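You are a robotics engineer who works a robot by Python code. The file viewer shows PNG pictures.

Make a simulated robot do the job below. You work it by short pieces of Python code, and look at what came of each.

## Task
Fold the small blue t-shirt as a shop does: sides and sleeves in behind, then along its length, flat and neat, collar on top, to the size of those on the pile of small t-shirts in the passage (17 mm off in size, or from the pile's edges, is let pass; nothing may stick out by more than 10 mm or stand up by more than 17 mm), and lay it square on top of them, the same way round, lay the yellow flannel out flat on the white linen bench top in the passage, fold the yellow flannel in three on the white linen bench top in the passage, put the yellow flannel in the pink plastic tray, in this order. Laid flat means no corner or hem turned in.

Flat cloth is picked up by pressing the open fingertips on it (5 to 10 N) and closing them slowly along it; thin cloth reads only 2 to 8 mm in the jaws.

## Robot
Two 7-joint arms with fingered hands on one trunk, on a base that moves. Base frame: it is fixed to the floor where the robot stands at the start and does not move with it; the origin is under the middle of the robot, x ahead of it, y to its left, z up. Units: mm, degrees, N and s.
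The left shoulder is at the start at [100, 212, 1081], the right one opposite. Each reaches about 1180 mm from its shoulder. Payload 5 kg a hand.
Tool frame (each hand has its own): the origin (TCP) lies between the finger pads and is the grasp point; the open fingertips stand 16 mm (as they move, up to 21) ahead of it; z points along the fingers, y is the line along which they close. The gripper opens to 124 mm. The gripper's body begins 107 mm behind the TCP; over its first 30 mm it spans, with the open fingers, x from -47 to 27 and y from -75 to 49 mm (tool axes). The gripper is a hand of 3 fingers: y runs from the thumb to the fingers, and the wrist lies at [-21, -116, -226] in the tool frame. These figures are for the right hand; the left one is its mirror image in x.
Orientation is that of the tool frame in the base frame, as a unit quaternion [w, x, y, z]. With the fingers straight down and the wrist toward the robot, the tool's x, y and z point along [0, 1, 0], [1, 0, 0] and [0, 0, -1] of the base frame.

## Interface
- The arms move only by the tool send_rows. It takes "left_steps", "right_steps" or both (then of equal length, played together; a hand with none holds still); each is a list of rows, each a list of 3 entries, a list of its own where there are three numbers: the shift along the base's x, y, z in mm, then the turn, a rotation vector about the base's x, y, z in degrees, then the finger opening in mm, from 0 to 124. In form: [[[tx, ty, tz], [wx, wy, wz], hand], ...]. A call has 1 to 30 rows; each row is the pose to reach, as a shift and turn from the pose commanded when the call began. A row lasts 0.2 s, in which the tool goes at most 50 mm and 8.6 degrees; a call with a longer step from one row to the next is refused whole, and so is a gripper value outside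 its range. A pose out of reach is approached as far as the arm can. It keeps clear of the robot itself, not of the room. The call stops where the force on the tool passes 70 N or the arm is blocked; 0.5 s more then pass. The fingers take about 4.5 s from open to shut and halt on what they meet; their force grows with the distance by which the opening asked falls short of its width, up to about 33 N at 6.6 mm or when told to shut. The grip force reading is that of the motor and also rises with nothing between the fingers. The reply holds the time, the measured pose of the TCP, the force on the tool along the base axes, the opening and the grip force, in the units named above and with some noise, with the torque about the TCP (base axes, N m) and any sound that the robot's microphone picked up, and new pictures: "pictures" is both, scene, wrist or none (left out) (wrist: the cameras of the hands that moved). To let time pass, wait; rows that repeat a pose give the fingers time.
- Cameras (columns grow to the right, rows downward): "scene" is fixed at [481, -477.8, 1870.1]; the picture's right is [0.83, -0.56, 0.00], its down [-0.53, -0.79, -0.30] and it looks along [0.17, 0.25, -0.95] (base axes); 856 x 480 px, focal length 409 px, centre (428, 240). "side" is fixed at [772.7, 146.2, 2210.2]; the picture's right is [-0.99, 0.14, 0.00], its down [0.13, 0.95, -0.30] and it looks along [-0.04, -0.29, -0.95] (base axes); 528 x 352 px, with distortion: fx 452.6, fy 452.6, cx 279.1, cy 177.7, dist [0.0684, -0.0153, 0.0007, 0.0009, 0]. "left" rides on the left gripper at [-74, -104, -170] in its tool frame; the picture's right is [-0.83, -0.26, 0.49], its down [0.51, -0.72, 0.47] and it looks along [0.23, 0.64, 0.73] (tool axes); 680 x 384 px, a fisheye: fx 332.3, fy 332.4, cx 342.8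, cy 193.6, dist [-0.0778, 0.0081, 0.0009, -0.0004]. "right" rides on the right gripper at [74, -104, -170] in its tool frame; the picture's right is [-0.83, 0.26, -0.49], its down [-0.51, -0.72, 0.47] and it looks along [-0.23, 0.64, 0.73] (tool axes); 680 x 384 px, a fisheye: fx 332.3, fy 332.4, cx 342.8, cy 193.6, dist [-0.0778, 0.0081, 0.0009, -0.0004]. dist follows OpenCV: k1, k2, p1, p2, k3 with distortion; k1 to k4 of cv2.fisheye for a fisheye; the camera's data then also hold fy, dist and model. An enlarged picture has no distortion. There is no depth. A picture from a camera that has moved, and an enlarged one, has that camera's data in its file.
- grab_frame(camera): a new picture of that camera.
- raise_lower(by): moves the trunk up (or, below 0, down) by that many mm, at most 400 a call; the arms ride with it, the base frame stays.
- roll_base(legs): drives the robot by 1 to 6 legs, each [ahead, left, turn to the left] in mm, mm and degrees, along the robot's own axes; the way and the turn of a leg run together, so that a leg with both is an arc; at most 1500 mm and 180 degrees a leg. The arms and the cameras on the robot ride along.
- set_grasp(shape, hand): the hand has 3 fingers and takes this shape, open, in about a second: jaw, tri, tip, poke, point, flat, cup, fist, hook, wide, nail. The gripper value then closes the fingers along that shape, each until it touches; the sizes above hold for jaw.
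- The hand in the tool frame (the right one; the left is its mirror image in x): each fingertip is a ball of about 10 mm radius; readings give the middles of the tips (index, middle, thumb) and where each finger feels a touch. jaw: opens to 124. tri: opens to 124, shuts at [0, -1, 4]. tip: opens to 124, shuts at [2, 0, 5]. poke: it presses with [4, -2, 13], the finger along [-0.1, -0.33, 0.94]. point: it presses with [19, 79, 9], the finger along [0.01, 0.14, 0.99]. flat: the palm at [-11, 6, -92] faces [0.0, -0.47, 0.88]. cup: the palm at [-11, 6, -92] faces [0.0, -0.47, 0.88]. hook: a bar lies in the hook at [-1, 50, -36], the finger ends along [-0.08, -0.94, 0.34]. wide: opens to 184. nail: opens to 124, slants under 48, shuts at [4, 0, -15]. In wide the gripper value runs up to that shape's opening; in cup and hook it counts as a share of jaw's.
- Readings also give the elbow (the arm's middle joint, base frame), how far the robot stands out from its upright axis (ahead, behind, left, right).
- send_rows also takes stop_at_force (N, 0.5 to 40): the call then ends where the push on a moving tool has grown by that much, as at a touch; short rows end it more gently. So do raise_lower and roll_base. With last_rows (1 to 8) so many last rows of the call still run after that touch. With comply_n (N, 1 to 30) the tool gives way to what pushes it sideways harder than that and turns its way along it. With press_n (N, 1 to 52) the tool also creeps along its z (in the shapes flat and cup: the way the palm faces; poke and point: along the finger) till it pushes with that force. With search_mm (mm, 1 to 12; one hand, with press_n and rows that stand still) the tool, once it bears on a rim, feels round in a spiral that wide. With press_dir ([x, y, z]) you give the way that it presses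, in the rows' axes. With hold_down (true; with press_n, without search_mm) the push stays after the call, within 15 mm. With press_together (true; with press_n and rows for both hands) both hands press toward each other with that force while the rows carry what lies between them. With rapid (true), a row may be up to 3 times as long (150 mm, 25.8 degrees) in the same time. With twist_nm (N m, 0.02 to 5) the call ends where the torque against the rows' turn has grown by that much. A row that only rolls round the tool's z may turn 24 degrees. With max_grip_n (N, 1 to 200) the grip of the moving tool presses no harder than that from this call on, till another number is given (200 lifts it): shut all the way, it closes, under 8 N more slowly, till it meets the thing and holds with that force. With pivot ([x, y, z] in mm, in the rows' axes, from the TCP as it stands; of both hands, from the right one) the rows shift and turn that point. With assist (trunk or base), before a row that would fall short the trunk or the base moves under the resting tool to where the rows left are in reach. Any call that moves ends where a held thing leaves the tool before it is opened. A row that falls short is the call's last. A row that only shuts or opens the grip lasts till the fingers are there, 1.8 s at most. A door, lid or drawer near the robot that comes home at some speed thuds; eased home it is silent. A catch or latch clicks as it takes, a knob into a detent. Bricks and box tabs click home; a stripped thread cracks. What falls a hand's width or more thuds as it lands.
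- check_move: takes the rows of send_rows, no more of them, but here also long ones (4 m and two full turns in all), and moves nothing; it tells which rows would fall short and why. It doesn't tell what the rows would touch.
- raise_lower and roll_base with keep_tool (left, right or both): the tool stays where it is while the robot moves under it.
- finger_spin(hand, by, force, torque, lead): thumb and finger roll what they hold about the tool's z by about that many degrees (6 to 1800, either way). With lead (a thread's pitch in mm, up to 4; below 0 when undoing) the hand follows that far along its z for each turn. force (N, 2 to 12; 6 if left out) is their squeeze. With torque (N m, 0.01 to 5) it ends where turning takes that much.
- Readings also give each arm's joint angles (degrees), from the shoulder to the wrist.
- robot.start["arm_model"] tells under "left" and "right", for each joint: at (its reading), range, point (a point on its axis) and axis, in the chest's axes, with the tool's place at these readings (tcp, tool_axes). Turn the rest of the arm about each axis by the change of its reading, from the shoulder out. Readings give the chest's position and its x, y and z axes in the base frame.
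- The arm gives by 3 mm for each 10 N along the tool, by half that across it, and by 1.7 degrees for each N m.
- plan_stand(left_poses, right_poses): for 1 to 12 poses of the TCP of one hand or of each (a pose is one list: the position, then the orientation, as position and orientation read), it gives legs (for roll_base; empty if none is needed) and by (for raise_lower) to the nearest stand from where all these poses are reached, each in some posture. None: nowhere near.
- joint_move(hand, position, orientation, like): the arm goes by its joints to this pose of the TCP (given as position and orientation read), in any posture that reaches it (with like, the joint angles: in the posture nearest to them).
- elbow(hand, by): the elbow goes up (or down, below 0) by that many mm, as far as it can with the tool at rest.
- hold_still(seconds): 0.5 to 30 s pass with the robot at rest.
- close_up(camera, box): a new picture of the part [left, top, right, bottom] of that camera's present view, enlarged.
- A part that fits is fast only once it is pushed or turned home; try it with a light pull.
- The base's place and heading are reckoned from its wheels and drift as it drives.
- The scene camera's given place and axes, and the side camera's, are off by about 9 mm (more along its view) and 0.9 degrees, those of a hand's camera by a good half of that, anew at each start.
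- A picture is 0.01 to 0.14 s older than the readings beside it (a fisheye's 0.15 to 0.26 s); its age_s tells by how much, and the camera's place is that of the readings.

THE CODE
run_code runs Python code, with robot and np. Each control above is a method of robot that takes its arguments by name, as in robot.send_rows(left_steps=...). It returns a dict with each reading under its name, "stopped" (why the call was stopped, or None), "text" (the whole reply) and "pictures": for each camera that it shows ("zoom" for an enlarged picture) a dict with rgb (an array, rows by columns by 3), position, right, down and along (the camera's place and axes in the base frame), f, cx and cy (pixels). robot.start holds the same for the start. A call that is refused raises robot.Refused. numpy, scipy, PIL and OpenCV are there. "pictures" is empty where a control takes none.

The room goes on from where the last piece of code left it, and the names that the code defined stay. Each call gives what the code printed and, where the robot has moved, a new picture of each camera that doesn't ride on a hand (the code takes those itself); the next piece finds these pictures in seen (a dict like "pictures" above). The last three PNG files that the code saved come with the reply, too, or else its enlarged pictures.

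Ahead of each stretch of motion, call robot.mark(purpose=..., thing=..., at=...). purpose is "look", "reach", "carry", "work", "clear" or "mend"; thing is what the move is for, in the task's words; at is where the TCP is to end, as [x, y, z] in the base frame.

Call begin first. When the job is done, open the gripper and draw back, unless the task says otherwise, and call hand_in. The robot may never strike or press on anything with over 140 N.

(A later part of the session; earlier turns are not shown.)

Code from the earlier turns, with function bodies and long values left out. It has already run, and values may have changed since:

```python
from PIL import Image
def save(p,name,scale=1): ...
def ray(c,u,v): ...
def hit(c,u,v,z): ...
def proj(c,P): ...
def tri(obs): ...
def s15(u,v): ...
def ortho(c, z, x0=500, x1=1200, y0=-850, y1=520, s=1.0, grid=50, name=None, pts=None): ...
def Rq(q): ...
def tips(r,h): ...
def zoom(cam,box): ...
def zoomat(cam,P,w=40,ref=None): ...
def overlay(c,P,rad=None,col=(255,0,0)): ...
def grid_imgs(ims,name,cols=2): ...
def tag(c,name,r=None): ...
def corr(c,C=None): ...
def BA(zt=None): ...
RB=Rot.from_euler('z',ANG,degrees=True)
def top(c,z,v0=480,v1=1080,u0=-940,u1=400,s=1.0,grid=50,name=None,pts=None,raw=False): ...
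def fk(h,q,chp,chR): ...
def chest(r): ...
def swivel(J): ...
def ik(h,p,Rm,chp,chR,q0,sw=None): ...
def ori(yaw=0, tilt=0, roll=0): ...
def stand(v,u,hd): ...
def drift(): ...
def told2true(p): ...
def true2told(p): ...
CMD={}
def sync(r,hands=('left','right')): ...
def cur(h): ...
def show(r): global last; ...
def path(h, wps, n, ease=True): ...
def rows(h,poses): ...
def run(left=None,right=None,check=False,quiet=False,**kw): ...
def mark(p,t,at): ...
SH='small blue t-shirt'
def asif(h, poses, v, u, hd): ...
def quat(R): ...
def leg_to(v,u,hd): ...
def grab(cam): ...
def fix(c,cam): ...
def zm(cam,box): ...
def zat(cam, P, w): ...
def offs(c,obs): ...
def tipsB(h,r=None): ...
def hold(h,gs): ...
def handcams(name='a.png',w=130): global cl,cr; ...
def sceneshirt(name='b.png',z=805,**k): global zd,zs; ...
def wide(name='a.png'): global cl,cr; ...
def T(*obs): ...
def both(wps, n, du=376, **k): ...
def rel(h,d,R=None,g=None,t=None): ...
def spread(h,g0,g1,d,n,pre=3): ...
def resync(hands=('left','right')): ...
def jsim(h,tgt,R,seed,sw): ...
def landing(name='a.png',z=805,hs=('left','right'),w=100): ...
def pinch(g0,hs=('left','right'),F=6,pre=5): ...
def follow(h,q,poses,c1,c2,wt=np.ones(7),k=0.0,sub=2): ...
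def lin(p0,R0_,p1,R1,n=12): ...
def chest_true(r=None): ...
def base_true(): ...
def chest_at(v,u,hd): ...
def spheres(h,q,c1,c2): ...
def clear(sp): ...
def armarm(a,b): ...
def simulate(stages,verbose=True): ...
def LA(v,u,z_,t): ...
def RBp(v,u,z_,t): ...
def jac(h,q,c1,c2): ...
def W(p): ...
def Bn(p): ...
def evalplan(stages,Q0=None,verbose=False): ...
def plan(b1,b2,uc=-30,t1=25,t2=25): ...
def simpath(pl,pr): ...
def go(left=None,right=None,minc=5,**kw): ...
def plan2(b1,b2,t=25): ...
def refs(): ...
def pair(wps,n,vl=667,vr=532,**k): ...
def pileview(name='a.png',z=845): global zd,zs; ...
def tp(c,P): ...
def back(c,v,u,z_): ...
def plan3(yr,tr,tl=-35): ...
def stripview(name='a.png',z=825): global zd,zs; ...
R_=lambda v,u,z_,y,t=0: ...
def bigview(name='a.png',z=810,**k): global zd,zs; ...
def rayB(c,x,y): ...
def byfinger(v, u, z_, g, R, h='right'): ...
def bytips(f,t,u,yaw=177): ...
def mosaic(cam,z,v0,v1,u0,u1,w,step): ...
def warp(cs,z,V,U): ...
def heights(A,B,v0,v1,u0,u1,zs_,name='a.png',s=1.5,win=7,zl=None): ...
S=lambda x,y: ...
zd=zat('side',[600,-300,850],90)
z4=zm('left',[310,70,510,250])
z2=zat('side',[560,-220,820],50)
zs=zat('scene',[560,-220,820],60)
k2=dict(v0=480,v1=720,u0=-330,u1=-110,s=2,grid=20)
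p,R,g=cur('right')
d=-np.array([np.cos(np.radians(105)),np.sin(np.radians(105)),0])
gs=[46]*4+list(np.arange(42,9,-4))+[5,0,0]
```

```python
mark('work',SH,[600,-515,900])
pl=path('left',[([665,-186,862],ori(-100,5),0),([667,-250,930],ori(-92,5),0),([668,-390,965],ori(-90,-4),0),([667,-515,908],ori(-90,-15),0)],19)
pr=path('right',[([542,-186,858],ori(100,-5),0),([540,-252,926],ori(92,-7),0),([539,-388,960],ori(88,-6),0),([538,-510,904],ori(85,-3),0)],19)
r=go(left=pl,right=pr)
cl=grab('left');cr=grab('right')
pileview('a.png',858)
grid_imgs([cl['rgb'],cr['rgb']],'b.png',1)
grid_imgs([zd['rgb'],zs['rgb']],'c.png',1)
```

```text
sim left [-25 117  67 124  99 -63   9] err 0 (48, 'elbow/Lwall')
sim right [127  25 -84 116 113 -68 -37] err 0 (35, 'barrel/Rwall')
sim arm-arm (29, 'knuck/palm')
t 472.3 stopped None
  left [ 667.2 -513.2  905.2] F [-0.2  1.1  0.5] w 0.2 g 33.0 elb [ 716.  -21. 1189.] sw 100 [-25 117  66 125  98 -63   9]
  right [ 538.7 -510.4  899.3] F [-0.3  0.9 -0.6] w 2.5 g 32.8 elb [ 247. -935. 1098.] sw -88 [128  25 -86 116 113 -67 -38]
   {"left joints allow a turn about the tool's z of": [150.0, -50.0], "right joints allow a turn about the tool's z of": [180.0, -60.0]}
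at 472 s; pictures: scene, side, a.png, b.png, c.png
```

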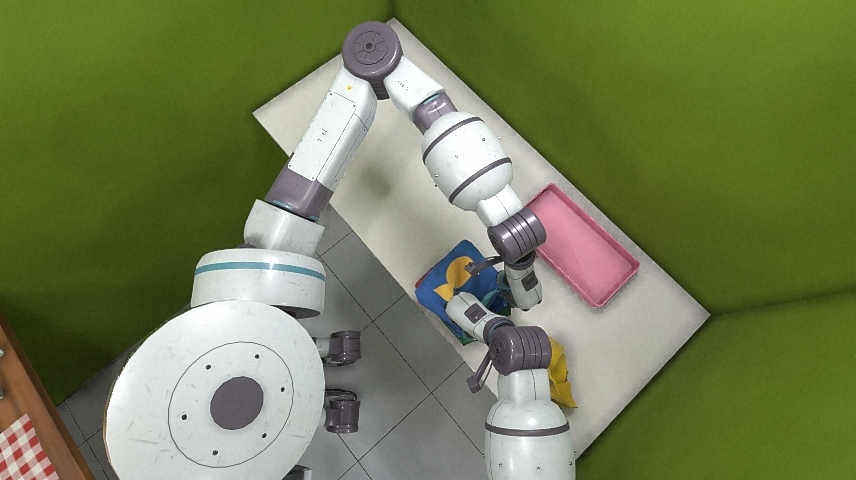

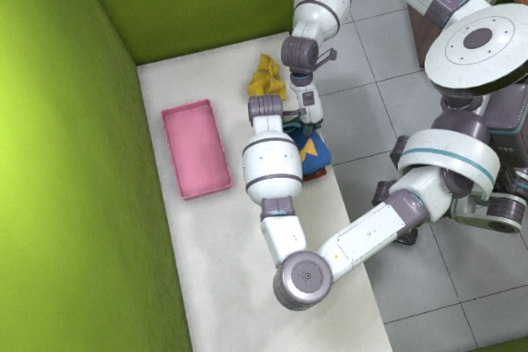

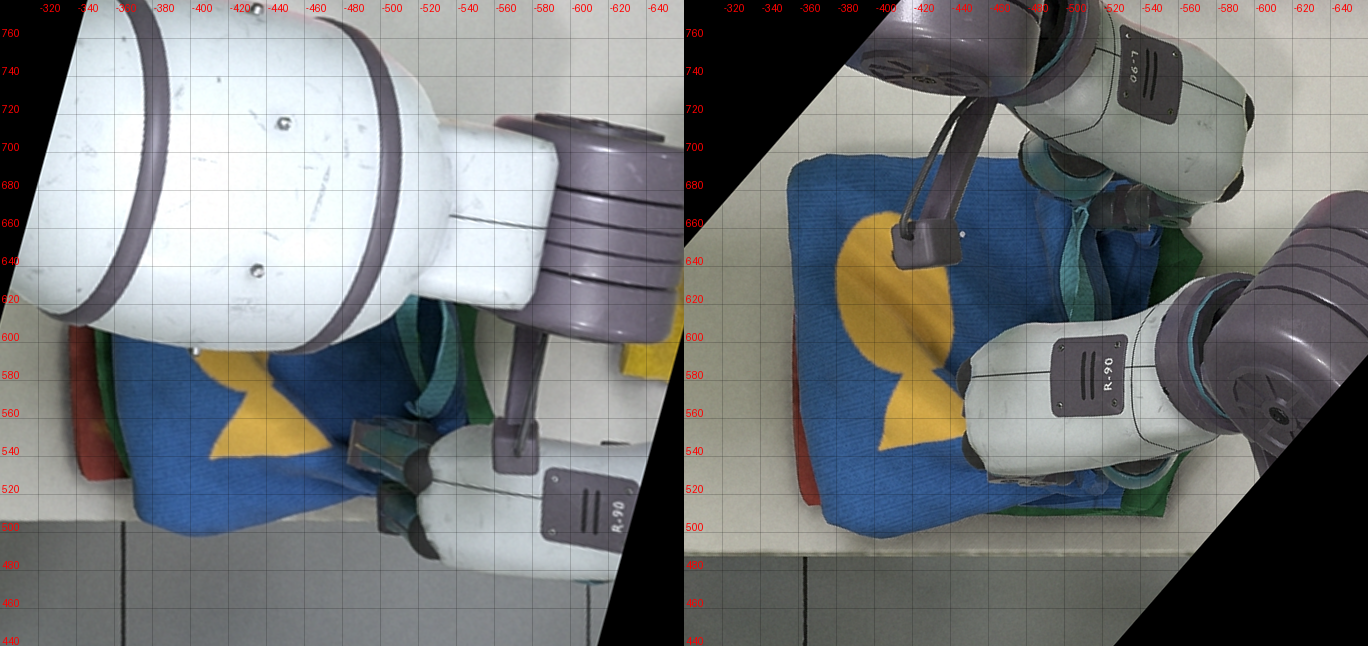

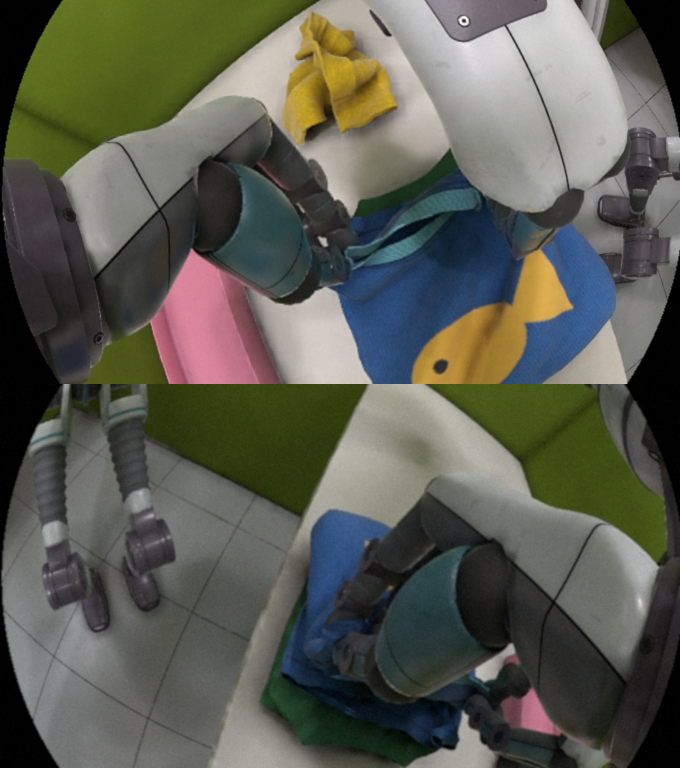

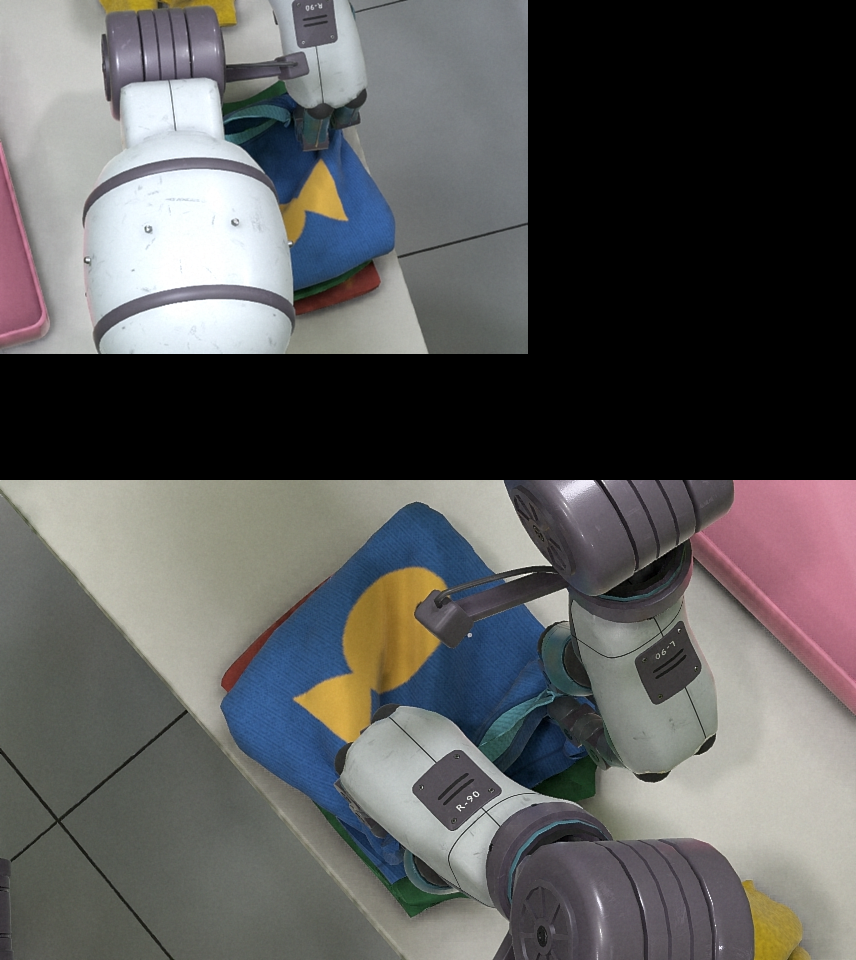

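```python
mark('mend',SH,[600,-168,826])
pl=path('left',[([667,-390,952],ori(-90,-4),0),([666,-250,912],ori(-92,5),0),([665,-194,856],ori(-100,5),0),([664,-166,825],ori(-105,5),0)],19)
pr=path('right',[([539,-388,942],ori(88,-6),0),([539,-256,905],ori(92,-7),0),([539,-196,852],ori(100,-5),0),([539,-164,821],ori(105,-2),0)],19)
r=go(left=pl,right=pr)
d=np.array([np.cos(np.radians(105)),np.sin(np.radians(105)),0])
p,R,g=cur('right')
r=go(right=[(p+d*16*x/42+np.array([0,0,3*x/42]),R,x) for x in (8,15,22,29,36,42,44)])
mark('mend',SH,[470,-330,915])
r=go(right=path('right',[([532,-150,872],ori(103,-4),44),([462,-330,915],ori(105,-6),20)],9))
stripview('a.png',830)
grid_imgs([zm('left',[220,15,520,260])['rgb'],zm('right',[200,160,520,384])['rgb']],'b.png',2)
```

```text
sim left [-20  56  65 129 113 -81 -56] err 0 (45, 'elbow/Lwall')
sim right [125 -15 -93 103 106 -57 -33] err 0 (42, 'barrel/Rwall')
sim arm-arm (33, 'knuck/palm')
t 476.5 stopped None
  left [ 663.2 -167.2  825. ] F [-0.5  0.2  0.5] w 0.2 g 33.4 elb [400. 249. 936.] sw 72 [-20  56  66 129 113 -81 -56]
  right [ 538.6 -163.4  820.4] F [-0.2  0.2 -0.7] w 2.5 g 33.4 elb [ 460. -685. 1072.] sw -91 [126 -15 -93 103 106 -57 -33]
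   {"left joints allow a turn about the tool's z of": [110.0, -50.0], "right joints allow a turn about the tool's z of": [90.0, -40.0]}
sim right [126 -17 -93 102 106 -56 -32] err 0 (76, 'knuck/bench')
sim arm-arm (32, 'knuck/palm')
t 479.0 stopped None
  left [ 663.3 -167.5  825.5] F [-0.3 -0.1  0.7] w 0.2 g 33.0 elb [401. 249. 936.] sw 72 [-20  56  66 129 113 -81 -56]
  right [ 534.1 -148.4  823.8] F [-0.2  0.6 -1.1] w 42.9 g 0.0 elb [ 465. -673. 1074.] sw -91 [126 -17 -93 102 106 -57 -32]
   {"right joints allow a turn about the tool's z of": [90.0, -30.0]}
sim right [131   6 -84 122 113 -66 -32] err 0 (42, 'elbow/Rwall')
sim arm-arm (44, 'knuck/palm')
t 481.2 stopped None
  left [ 663.2 -167.   825.5] F [-0.4 -0.1  0.9] w 0.2 g 33.3 elb [400. 250. 936.] sw 72 [-20  56  66 129 113 -81 -56]
  right [ 461.1 -329.9  915.7] F [ 0.   0.2 -1.4] w 20.5 g 0.1 elb [ 365. -833. 1154.] sw -95 [135   6 -87 122 116 -62 -33]
   {"right joints allow a turn about the tool's z of": [60.0, -160.0]}
at 481 s; pictures: scene, side, a.png, b.png
```

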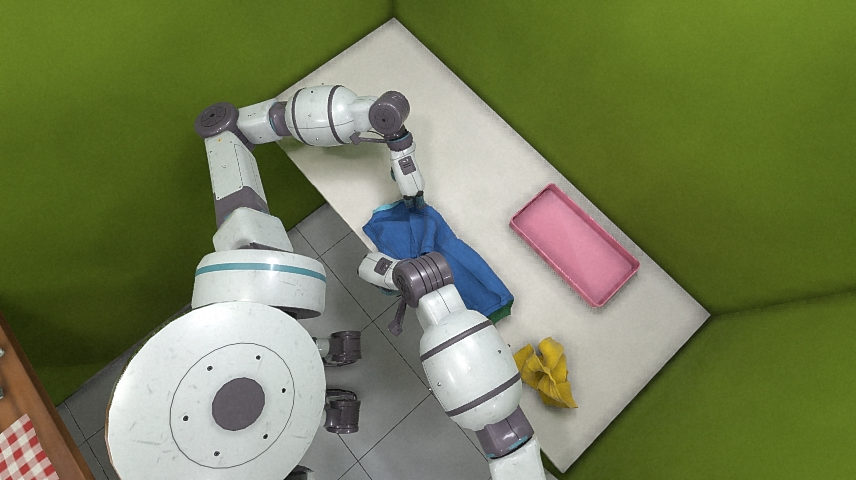

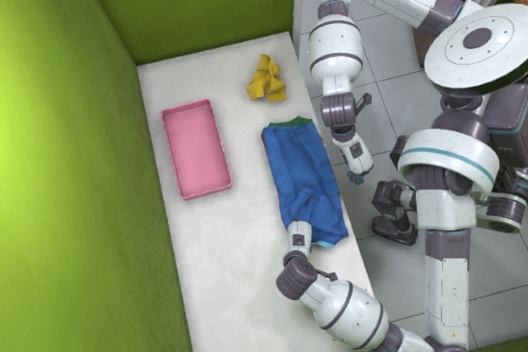

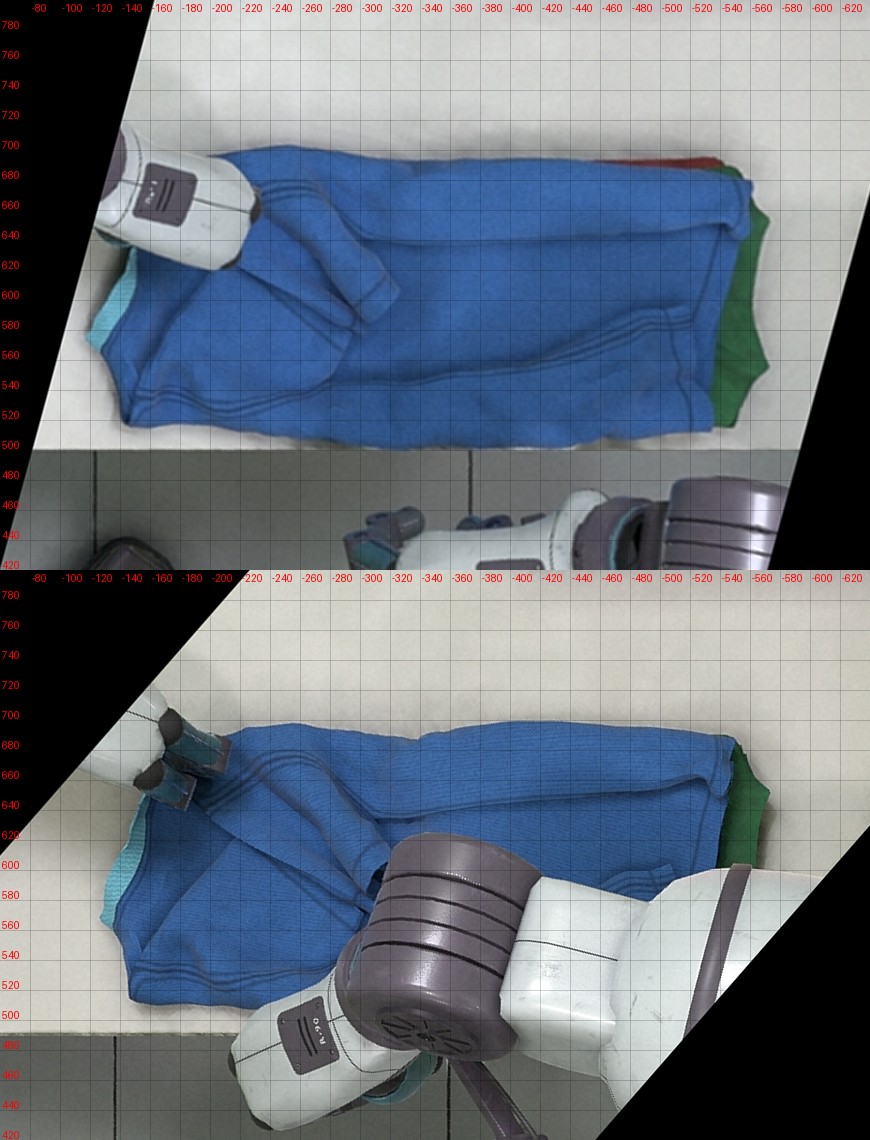

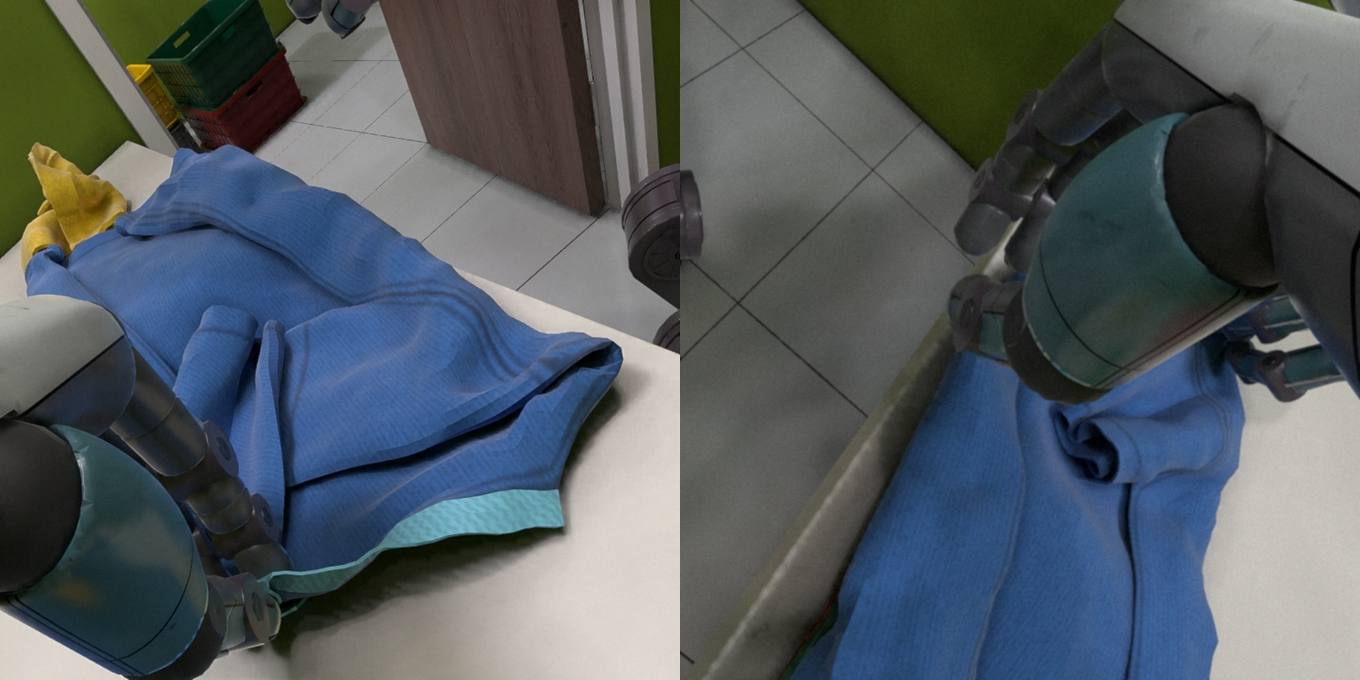

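```python
mark('mend',SH,[570,-328,838])
g=112; R=ori(90,-14)
yb=RB.inv().apply(R.apply([0,1,0])); zb=RB.inv().apply(R.apply([0,0,1]))
def pose(v,dz=0): 
    f=np.array([v,-258,816.5+dz]); return (f-yb*(g/2+10)-zb*5,R,g)
print(pose(526)[0], pose(526)[0]-yb*(g/2+10)+2*zb)
r=go(right=path('right',[(pose(505,55)[0],R,100),pose(526,16)],12)+[pose(526,16)]*2)
print(tipsB('right'))
```

```text
[ 526.         -320.82990846  837.31832374] [ 526.         -385.35327018  851.3445774 ]
sim right [138   0 -96 115 106 -57 -18] err 0 (46, 'elbow/Rwall')
sim arm-arm (98, 'knuck/knuck')
t 484.5 stopped None
  left [ 663.5 -167.   825.2] F [-0.4  0.2  0.8] w 0.2 g 33.7 elb [400. 250. 937.] sw 72 [-20  56  66 129 113 -81 -56]
  right [ 526.8 -320.6  852.6] F [-0.1  0.6 -1. ] w 108.1 g 0.0 elb [ 396. -786. 1176.] sw -103 [138  -1 -96 115 105 -58 -18]
   {'left_mean force': [-0.38, 0.2, 0.83], 'right_mean force': [-0.18, 0.73, -1.09], "right joints allow a turn about the tool's z of": [60.0, -110.0]}
[[ 517.66552899 -259.03932373  832.08826853]
 [ 542.37207636 -260.89242472  832.58074539]
 [ 526.89784922 -384.18721622  865.28690203]]
at 485 s; pictures: scene, side
```

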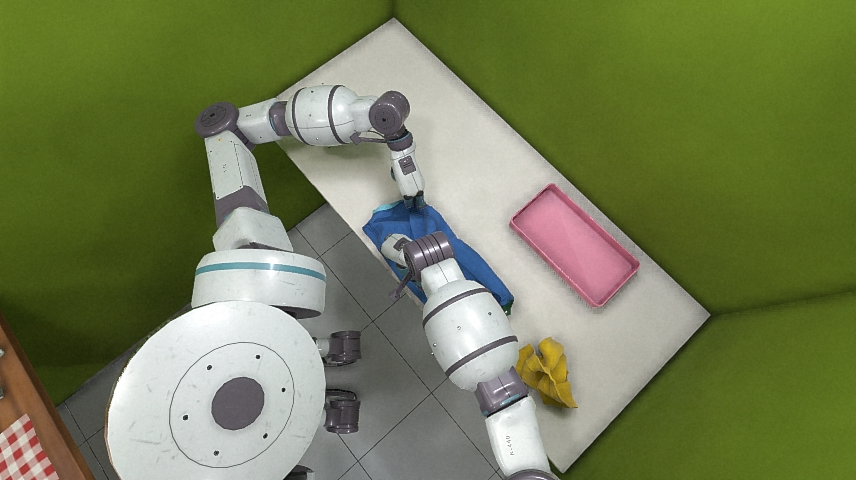

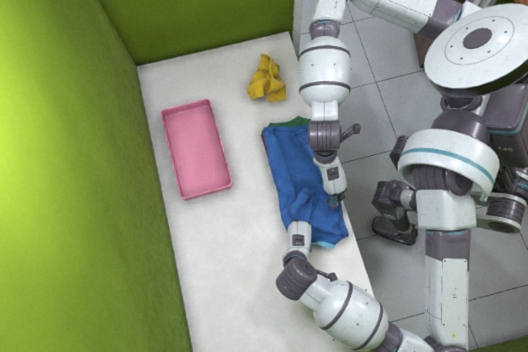

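```python
def pose(v,dz=0,t=-14.5,g=112):
    R=ori(90,t);yb=RB.inv().apply(R.apply([0,1,0])); zb=RB.inv().apply(R.apply([0,0,1]))
    f=np.array([v,-256,816.5+dz]); return (f-yb*(g/2+10)-zb*5,R,g)
r=go(right=path('right',[pose(526,0)],3)+[pose(526+44*x,0.5*x,-14.5-1.2*x) for x in np.linspace(0.1,1,10)])
print(tipsB('right'))
stripview('a.png',830)
grid_imgs([zm('left',[220,15,520,260])['rgb'],zm('right',[130,130,520,384])['rgb']],'b.png',2)
```

```text
sim right [137  -4 -97 108 106 -59 -23] err 0 (65, 'elbow/Rwall')
sim arm-arm (61, 'knuck/knuck')
t 487.5 stopped None
  left [ 663.5 -166.8  825.2] F [-0.6  0.3  0.8] w 0.2 g 33.0 elb [401. 250. 936.] sw 72 [-20  56  66 129 113 -81 -56]
  right [ 570.3 -317.4  839.8] F [-0.4  1.1 -1. ] w 111.5 g 0.0 elb [ 415. -773. 1117.] sw -95 [131  -3 -92 108 101 -66 -21]
   {"right joints allow a turn about the tool's z of": [130.0, -90.0]}
[[ 561.83290614 -255.24364705  816.5833318 ]
 [ 586.0332315  -256.13389369  818.10704881]
 [ 569.81658498 -382.73057736  854.14120008]]
at 488 s; pictures: scene, side, a.png, b.png
```

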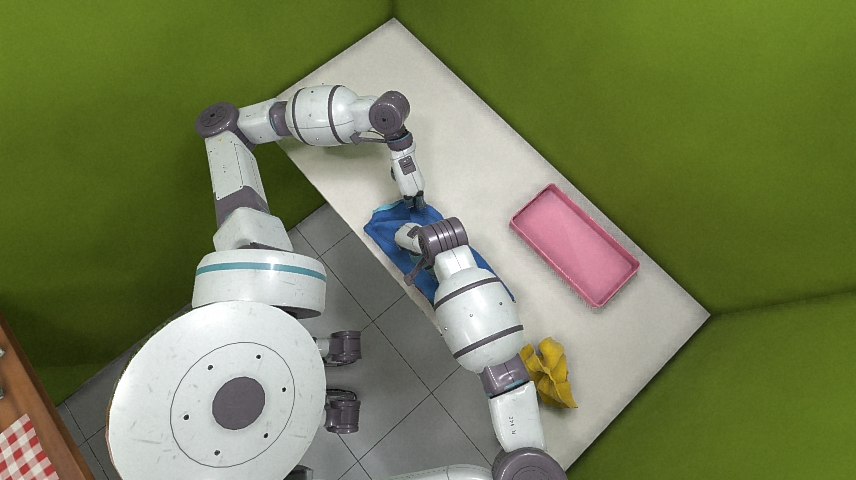

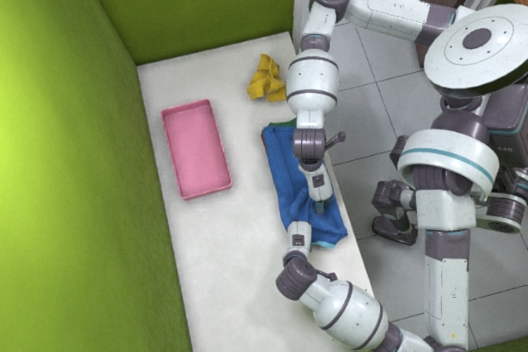

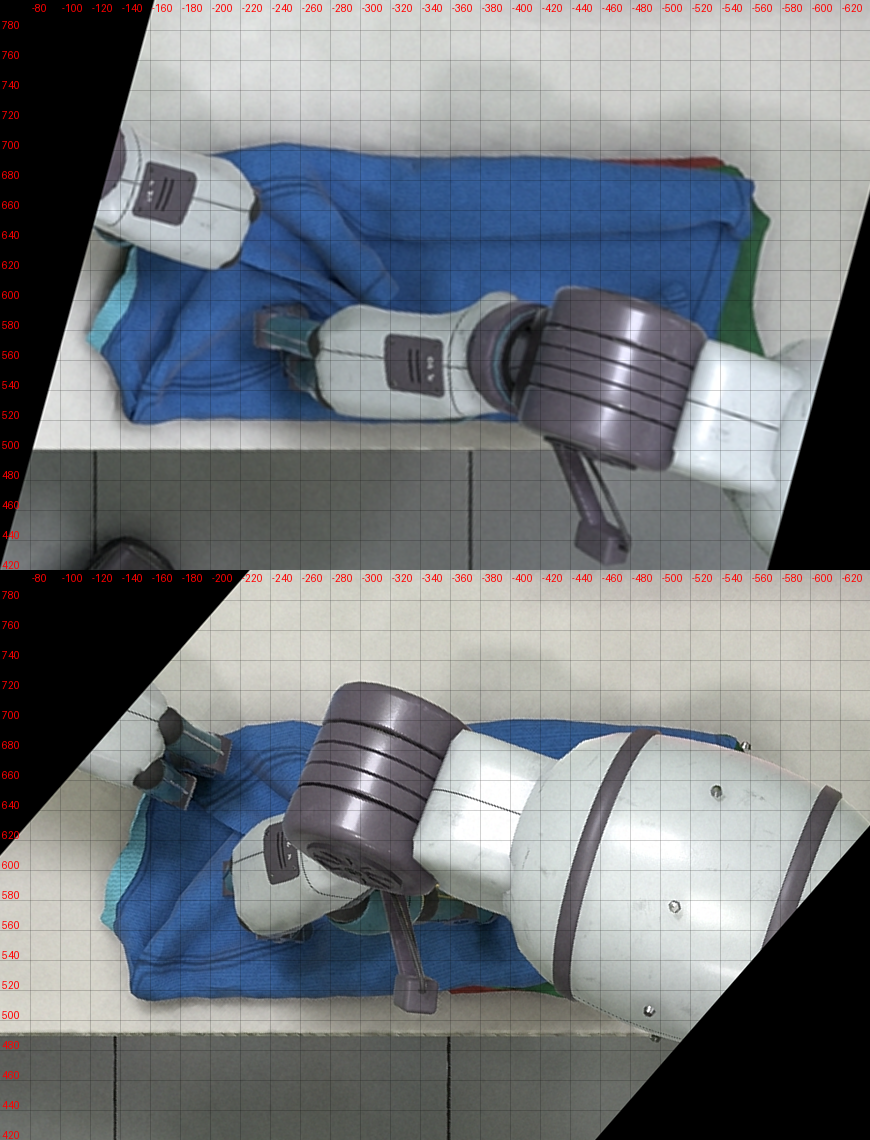

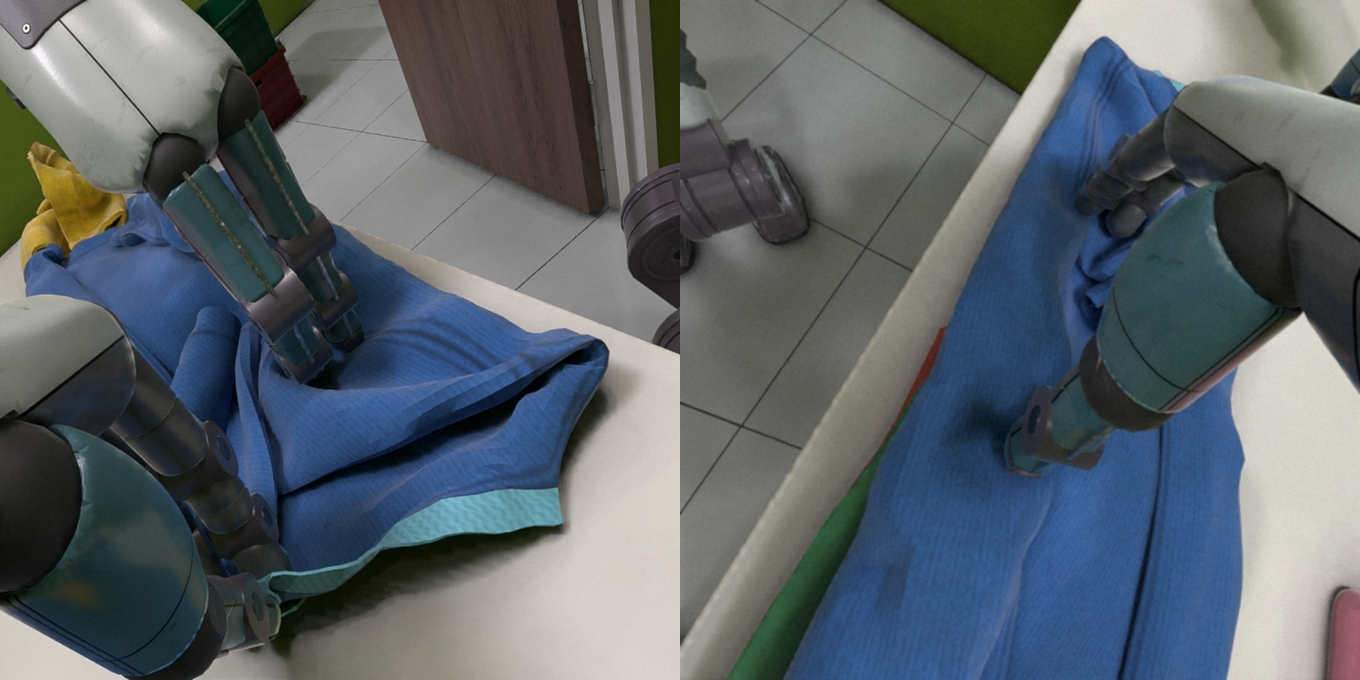

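```python
def pose2(v,uf,zf,t,g):
    R=ori(90,t);yb=RB.inv().apply(R.apply([0,1,0])); zb=RB.inv().apply(R.apply([0,0,1]))
    return (np.array([v,uf,zf])-yb*(g/2+10)-zb*5,R,g)
r=go(right=path('right',[pose2(572,-256,848,-15,112),pose2(530,-300,852,-16,84)],8))
print(tipsB('right'))
stripview('a.png',830)
grid_imgs([zm('left',[220,15,520,260])['rgb'],zm('right',[130,130,520,384])['rgb']],'b.png',2)
```

```text
sim right [133   2 -90 115 103 -67 -19] err 0 (49, 'elbow/Rwall')
sim arm-arm (61, 'knuck/knuck')
t 489.7 stopped None
  left [ 663.5 -167.   825.3] F [-0.3  0.3  0.6] w 0.2 g 32.9 elb [401. 249. 935.] sw 72 [-20  56  66 129 113 -81 -56]
  right [ 530.2 -349.3  871.4] F [-0.3  0.6 -1.4] w 82.1 g 0.0 elb [ 387. -809. 1140.] sw -96 [134   2 -90 115 103 -67 -19]
   {"right joints allow a turn about the tool's z of": [100.0, -120.0]}
[[ 522.15113974 -303.02618113  852.98893534]
 [ 544.33830395 -299.6013081   852.68895334]
 [ 530.17503377 -397.5433881   880.98401904]]
at 490 s; pictures: scene, side, a.png, b.png
```

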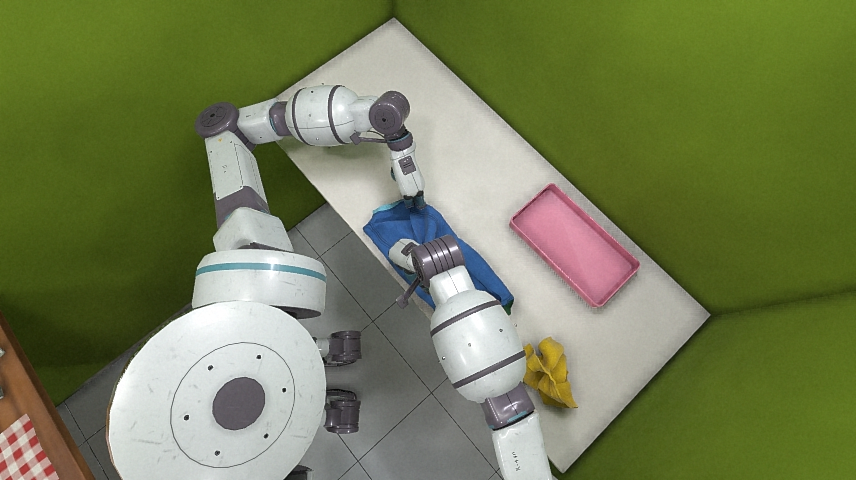

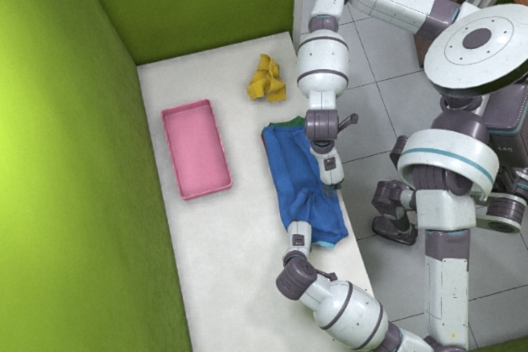

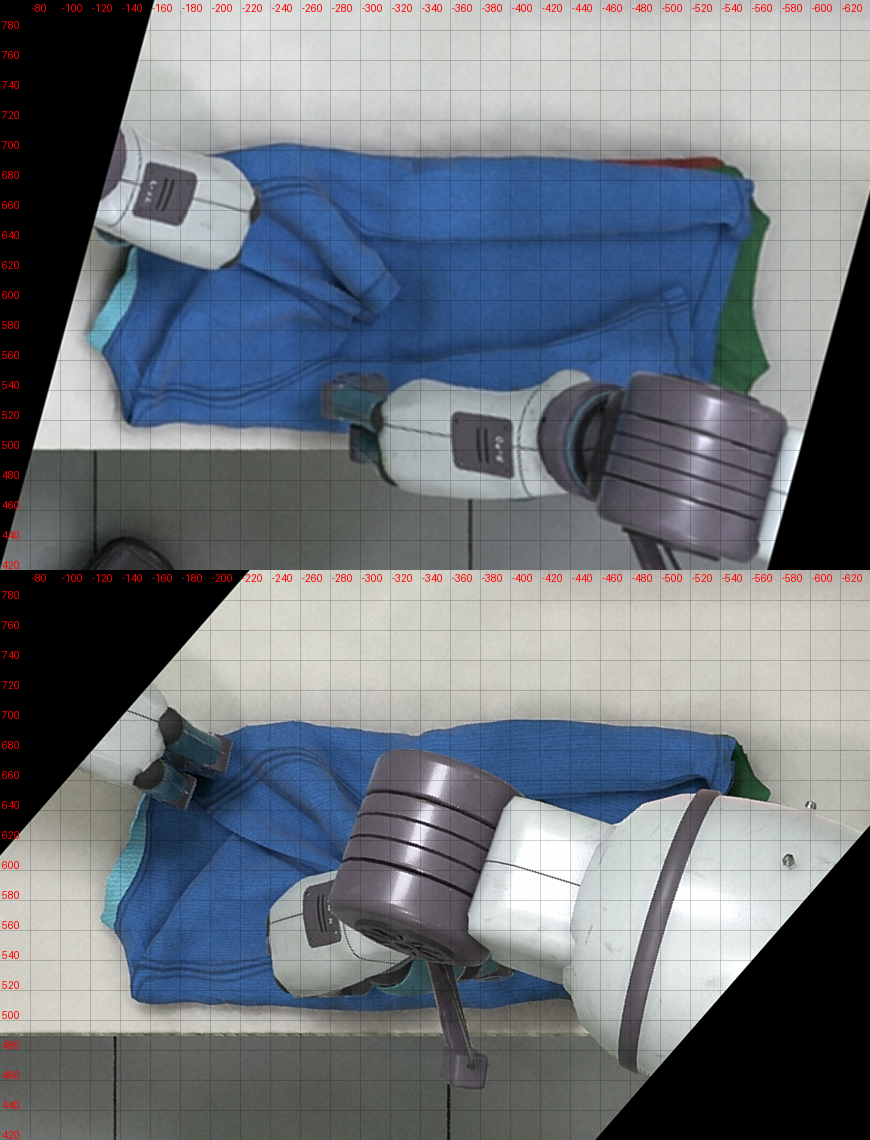

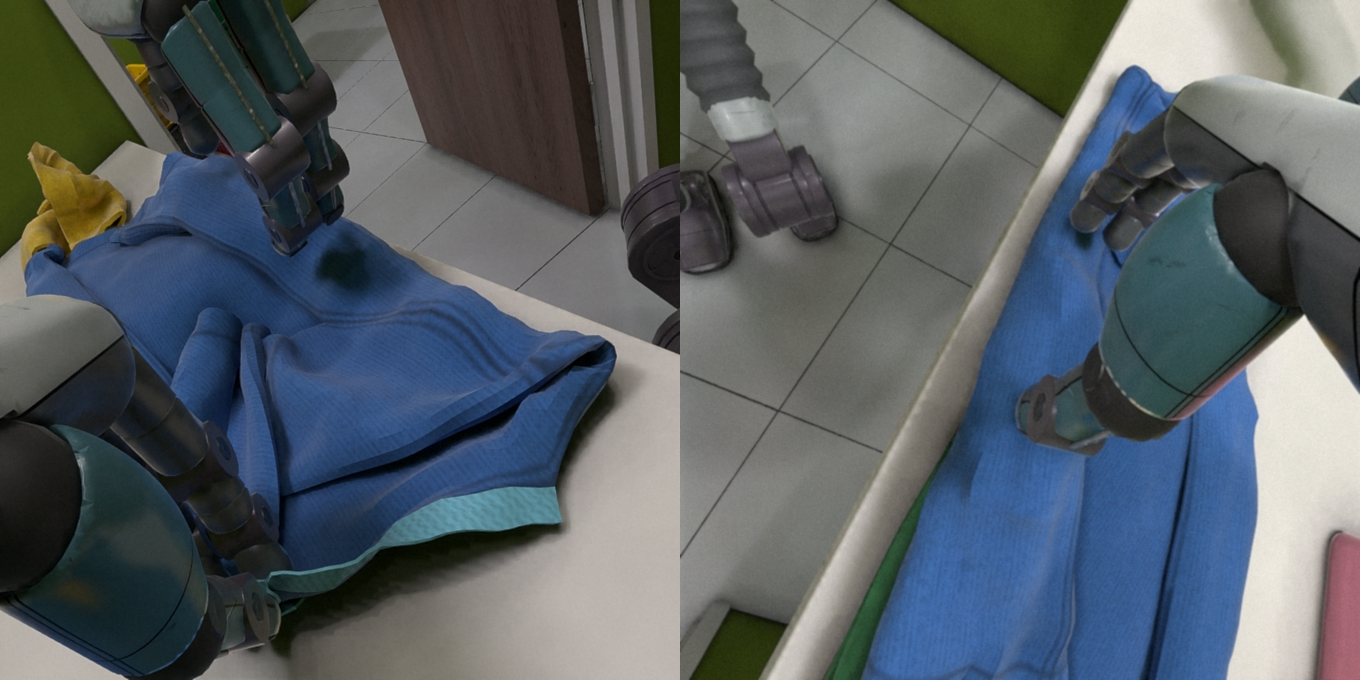

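```python
mark('mend',SH,[590,-380,848])
g=62
w0=pose2(527,-338,834,-12.5,g)
r=go(right=path('right',[pose2(527,-335,856,-13,g),w0],6)+[pose2(527+64*x,-338,834+6*min(1,1.6*x),-12.5+3.5*min(1,1.6*x),g) for x in np.linspace(1/13,1,13)])
print(tipsB('right'))
stripview('a.png',835)
grid_imgs([zm('left',[220,15,520,260])['rgb'],zm('right',[130,130,520,384])['rgb']],'b.png',2)
```

```text
sim right [128   5 -90 107 105 -66 -31] err 0 (39, 'elbow/Rwall')
sim arm-arm (111, 'knuck/knuck')
t 493.9 stopped None
  left [ 663.4 -166.9  825.3] F [-0.6  0.2  0.6] w 0.2 g 32.6 elb [400. 250. 936.] sw 72 [-20  56  66 129 113 -81 -56]
  right [ 591.  -378.1  851.5] F [-0.6  0.8 -0.9] w 62.3 g 0.1 elb [ 374. -830. 1089.] sw -90 [127   5 -89 107 105 -66 -31]
   {"right joints allow a turn about the tool's z of": [180.0, -150.0]}
[[ 582.14910571 -338.77595338  840.20184141]
 [ 607.64645936 -338.80199782  838.94316012]
 [ 591.09478983 -420.60871607  853.9245848 ]]
at 494 s; pictures: scene, side, a.png, b.png
```

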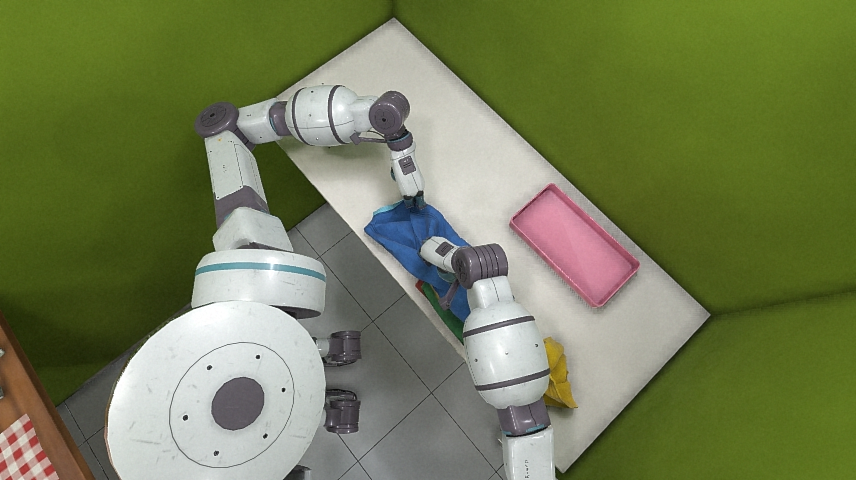

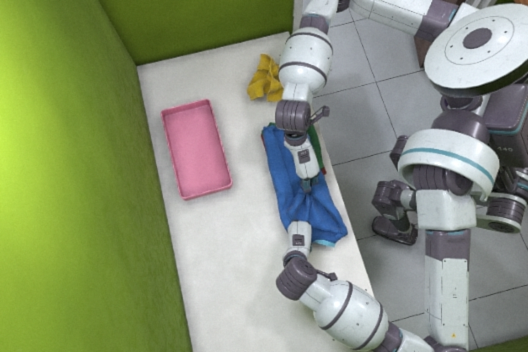

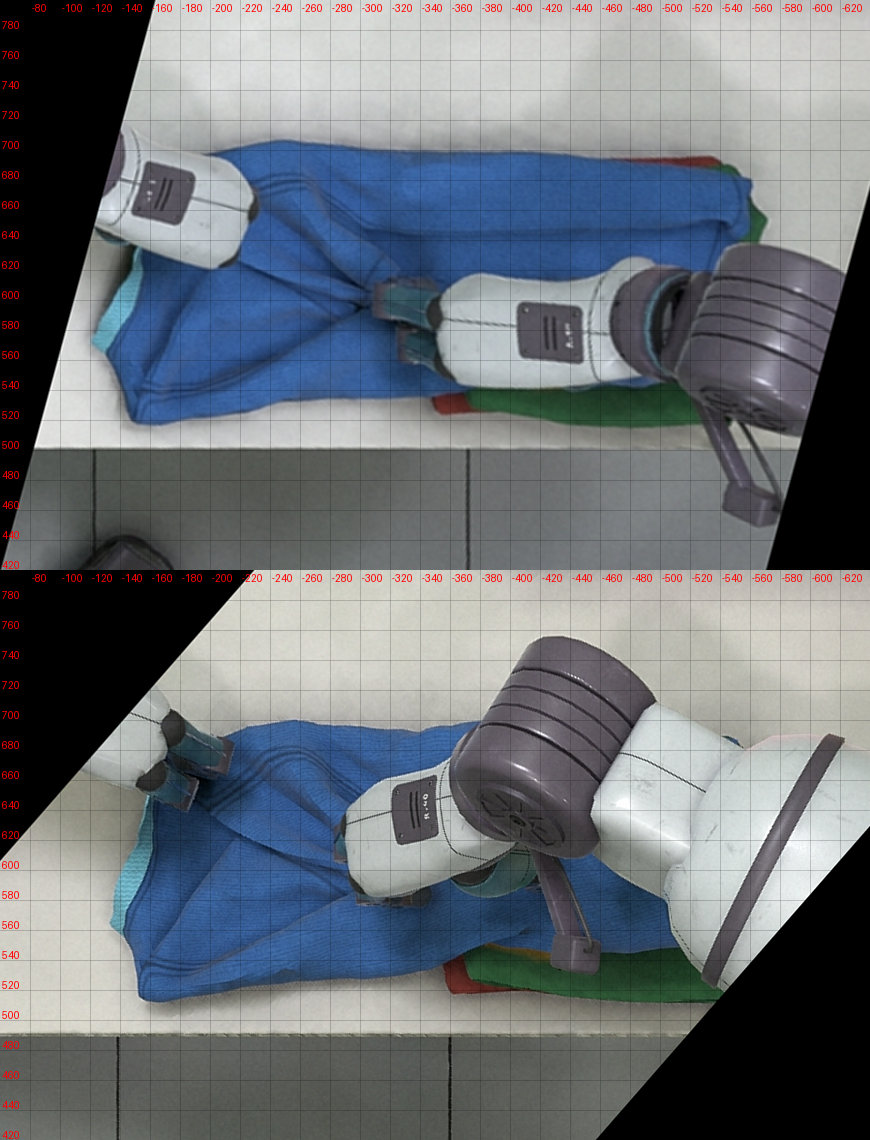

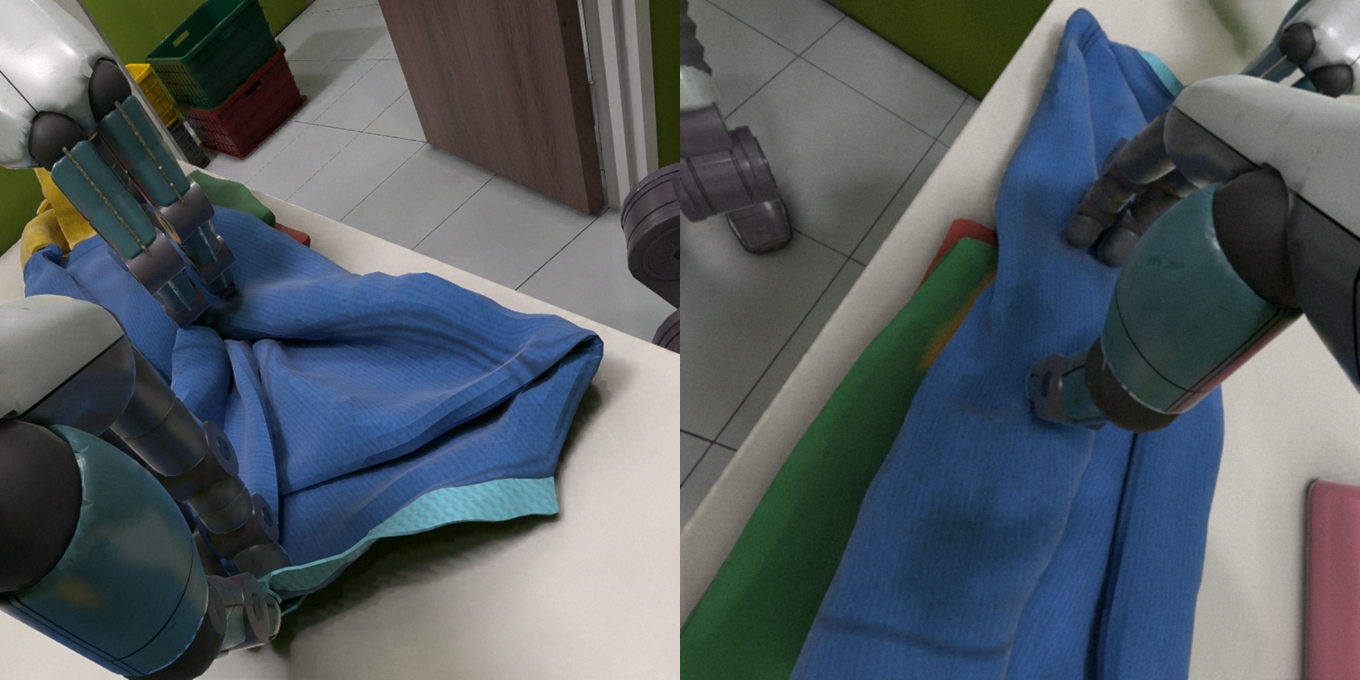

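```python
p,R,g=cur('right')
r=go(right=path('right',[(p+np.array([0,0,36.]),None,g),([470,-290,915],ori(103,-6),46)],10))
stripview('a.png',835)
grid_imgs([zm('left',[220,15,520,260])['rgb'],zm('right',[130,130,520,384])['rgb']],'b.png',2)
```

```text
sim right [130   1 -84 120 110 -65 -26] err 0 (40, 'elbow/Rwall')
sim arm-arm (114, 'knuck/knuck')
t 496.5 stopped None
  left [ 663.5 -166.8  825.2] F [-0.6  0.2  0.7] w 0.2 g 33.3 elb [401. 250. 936.] sw 72 [-20  56  66 129 113 -81 -56]
  right [ 469.7 -289.2  914.5] F [ 0.3  0.8 -1.2] w 47.3 g 0.0 elb [ 396. -800. 1123.] sw -90 [131   1 -84 120 110 -65 -26]
   {"right joints allow a turn about the tool's z of": [40.0, -110.0]}
at 497 s; pictures: scene, side, a.png, b.png
```

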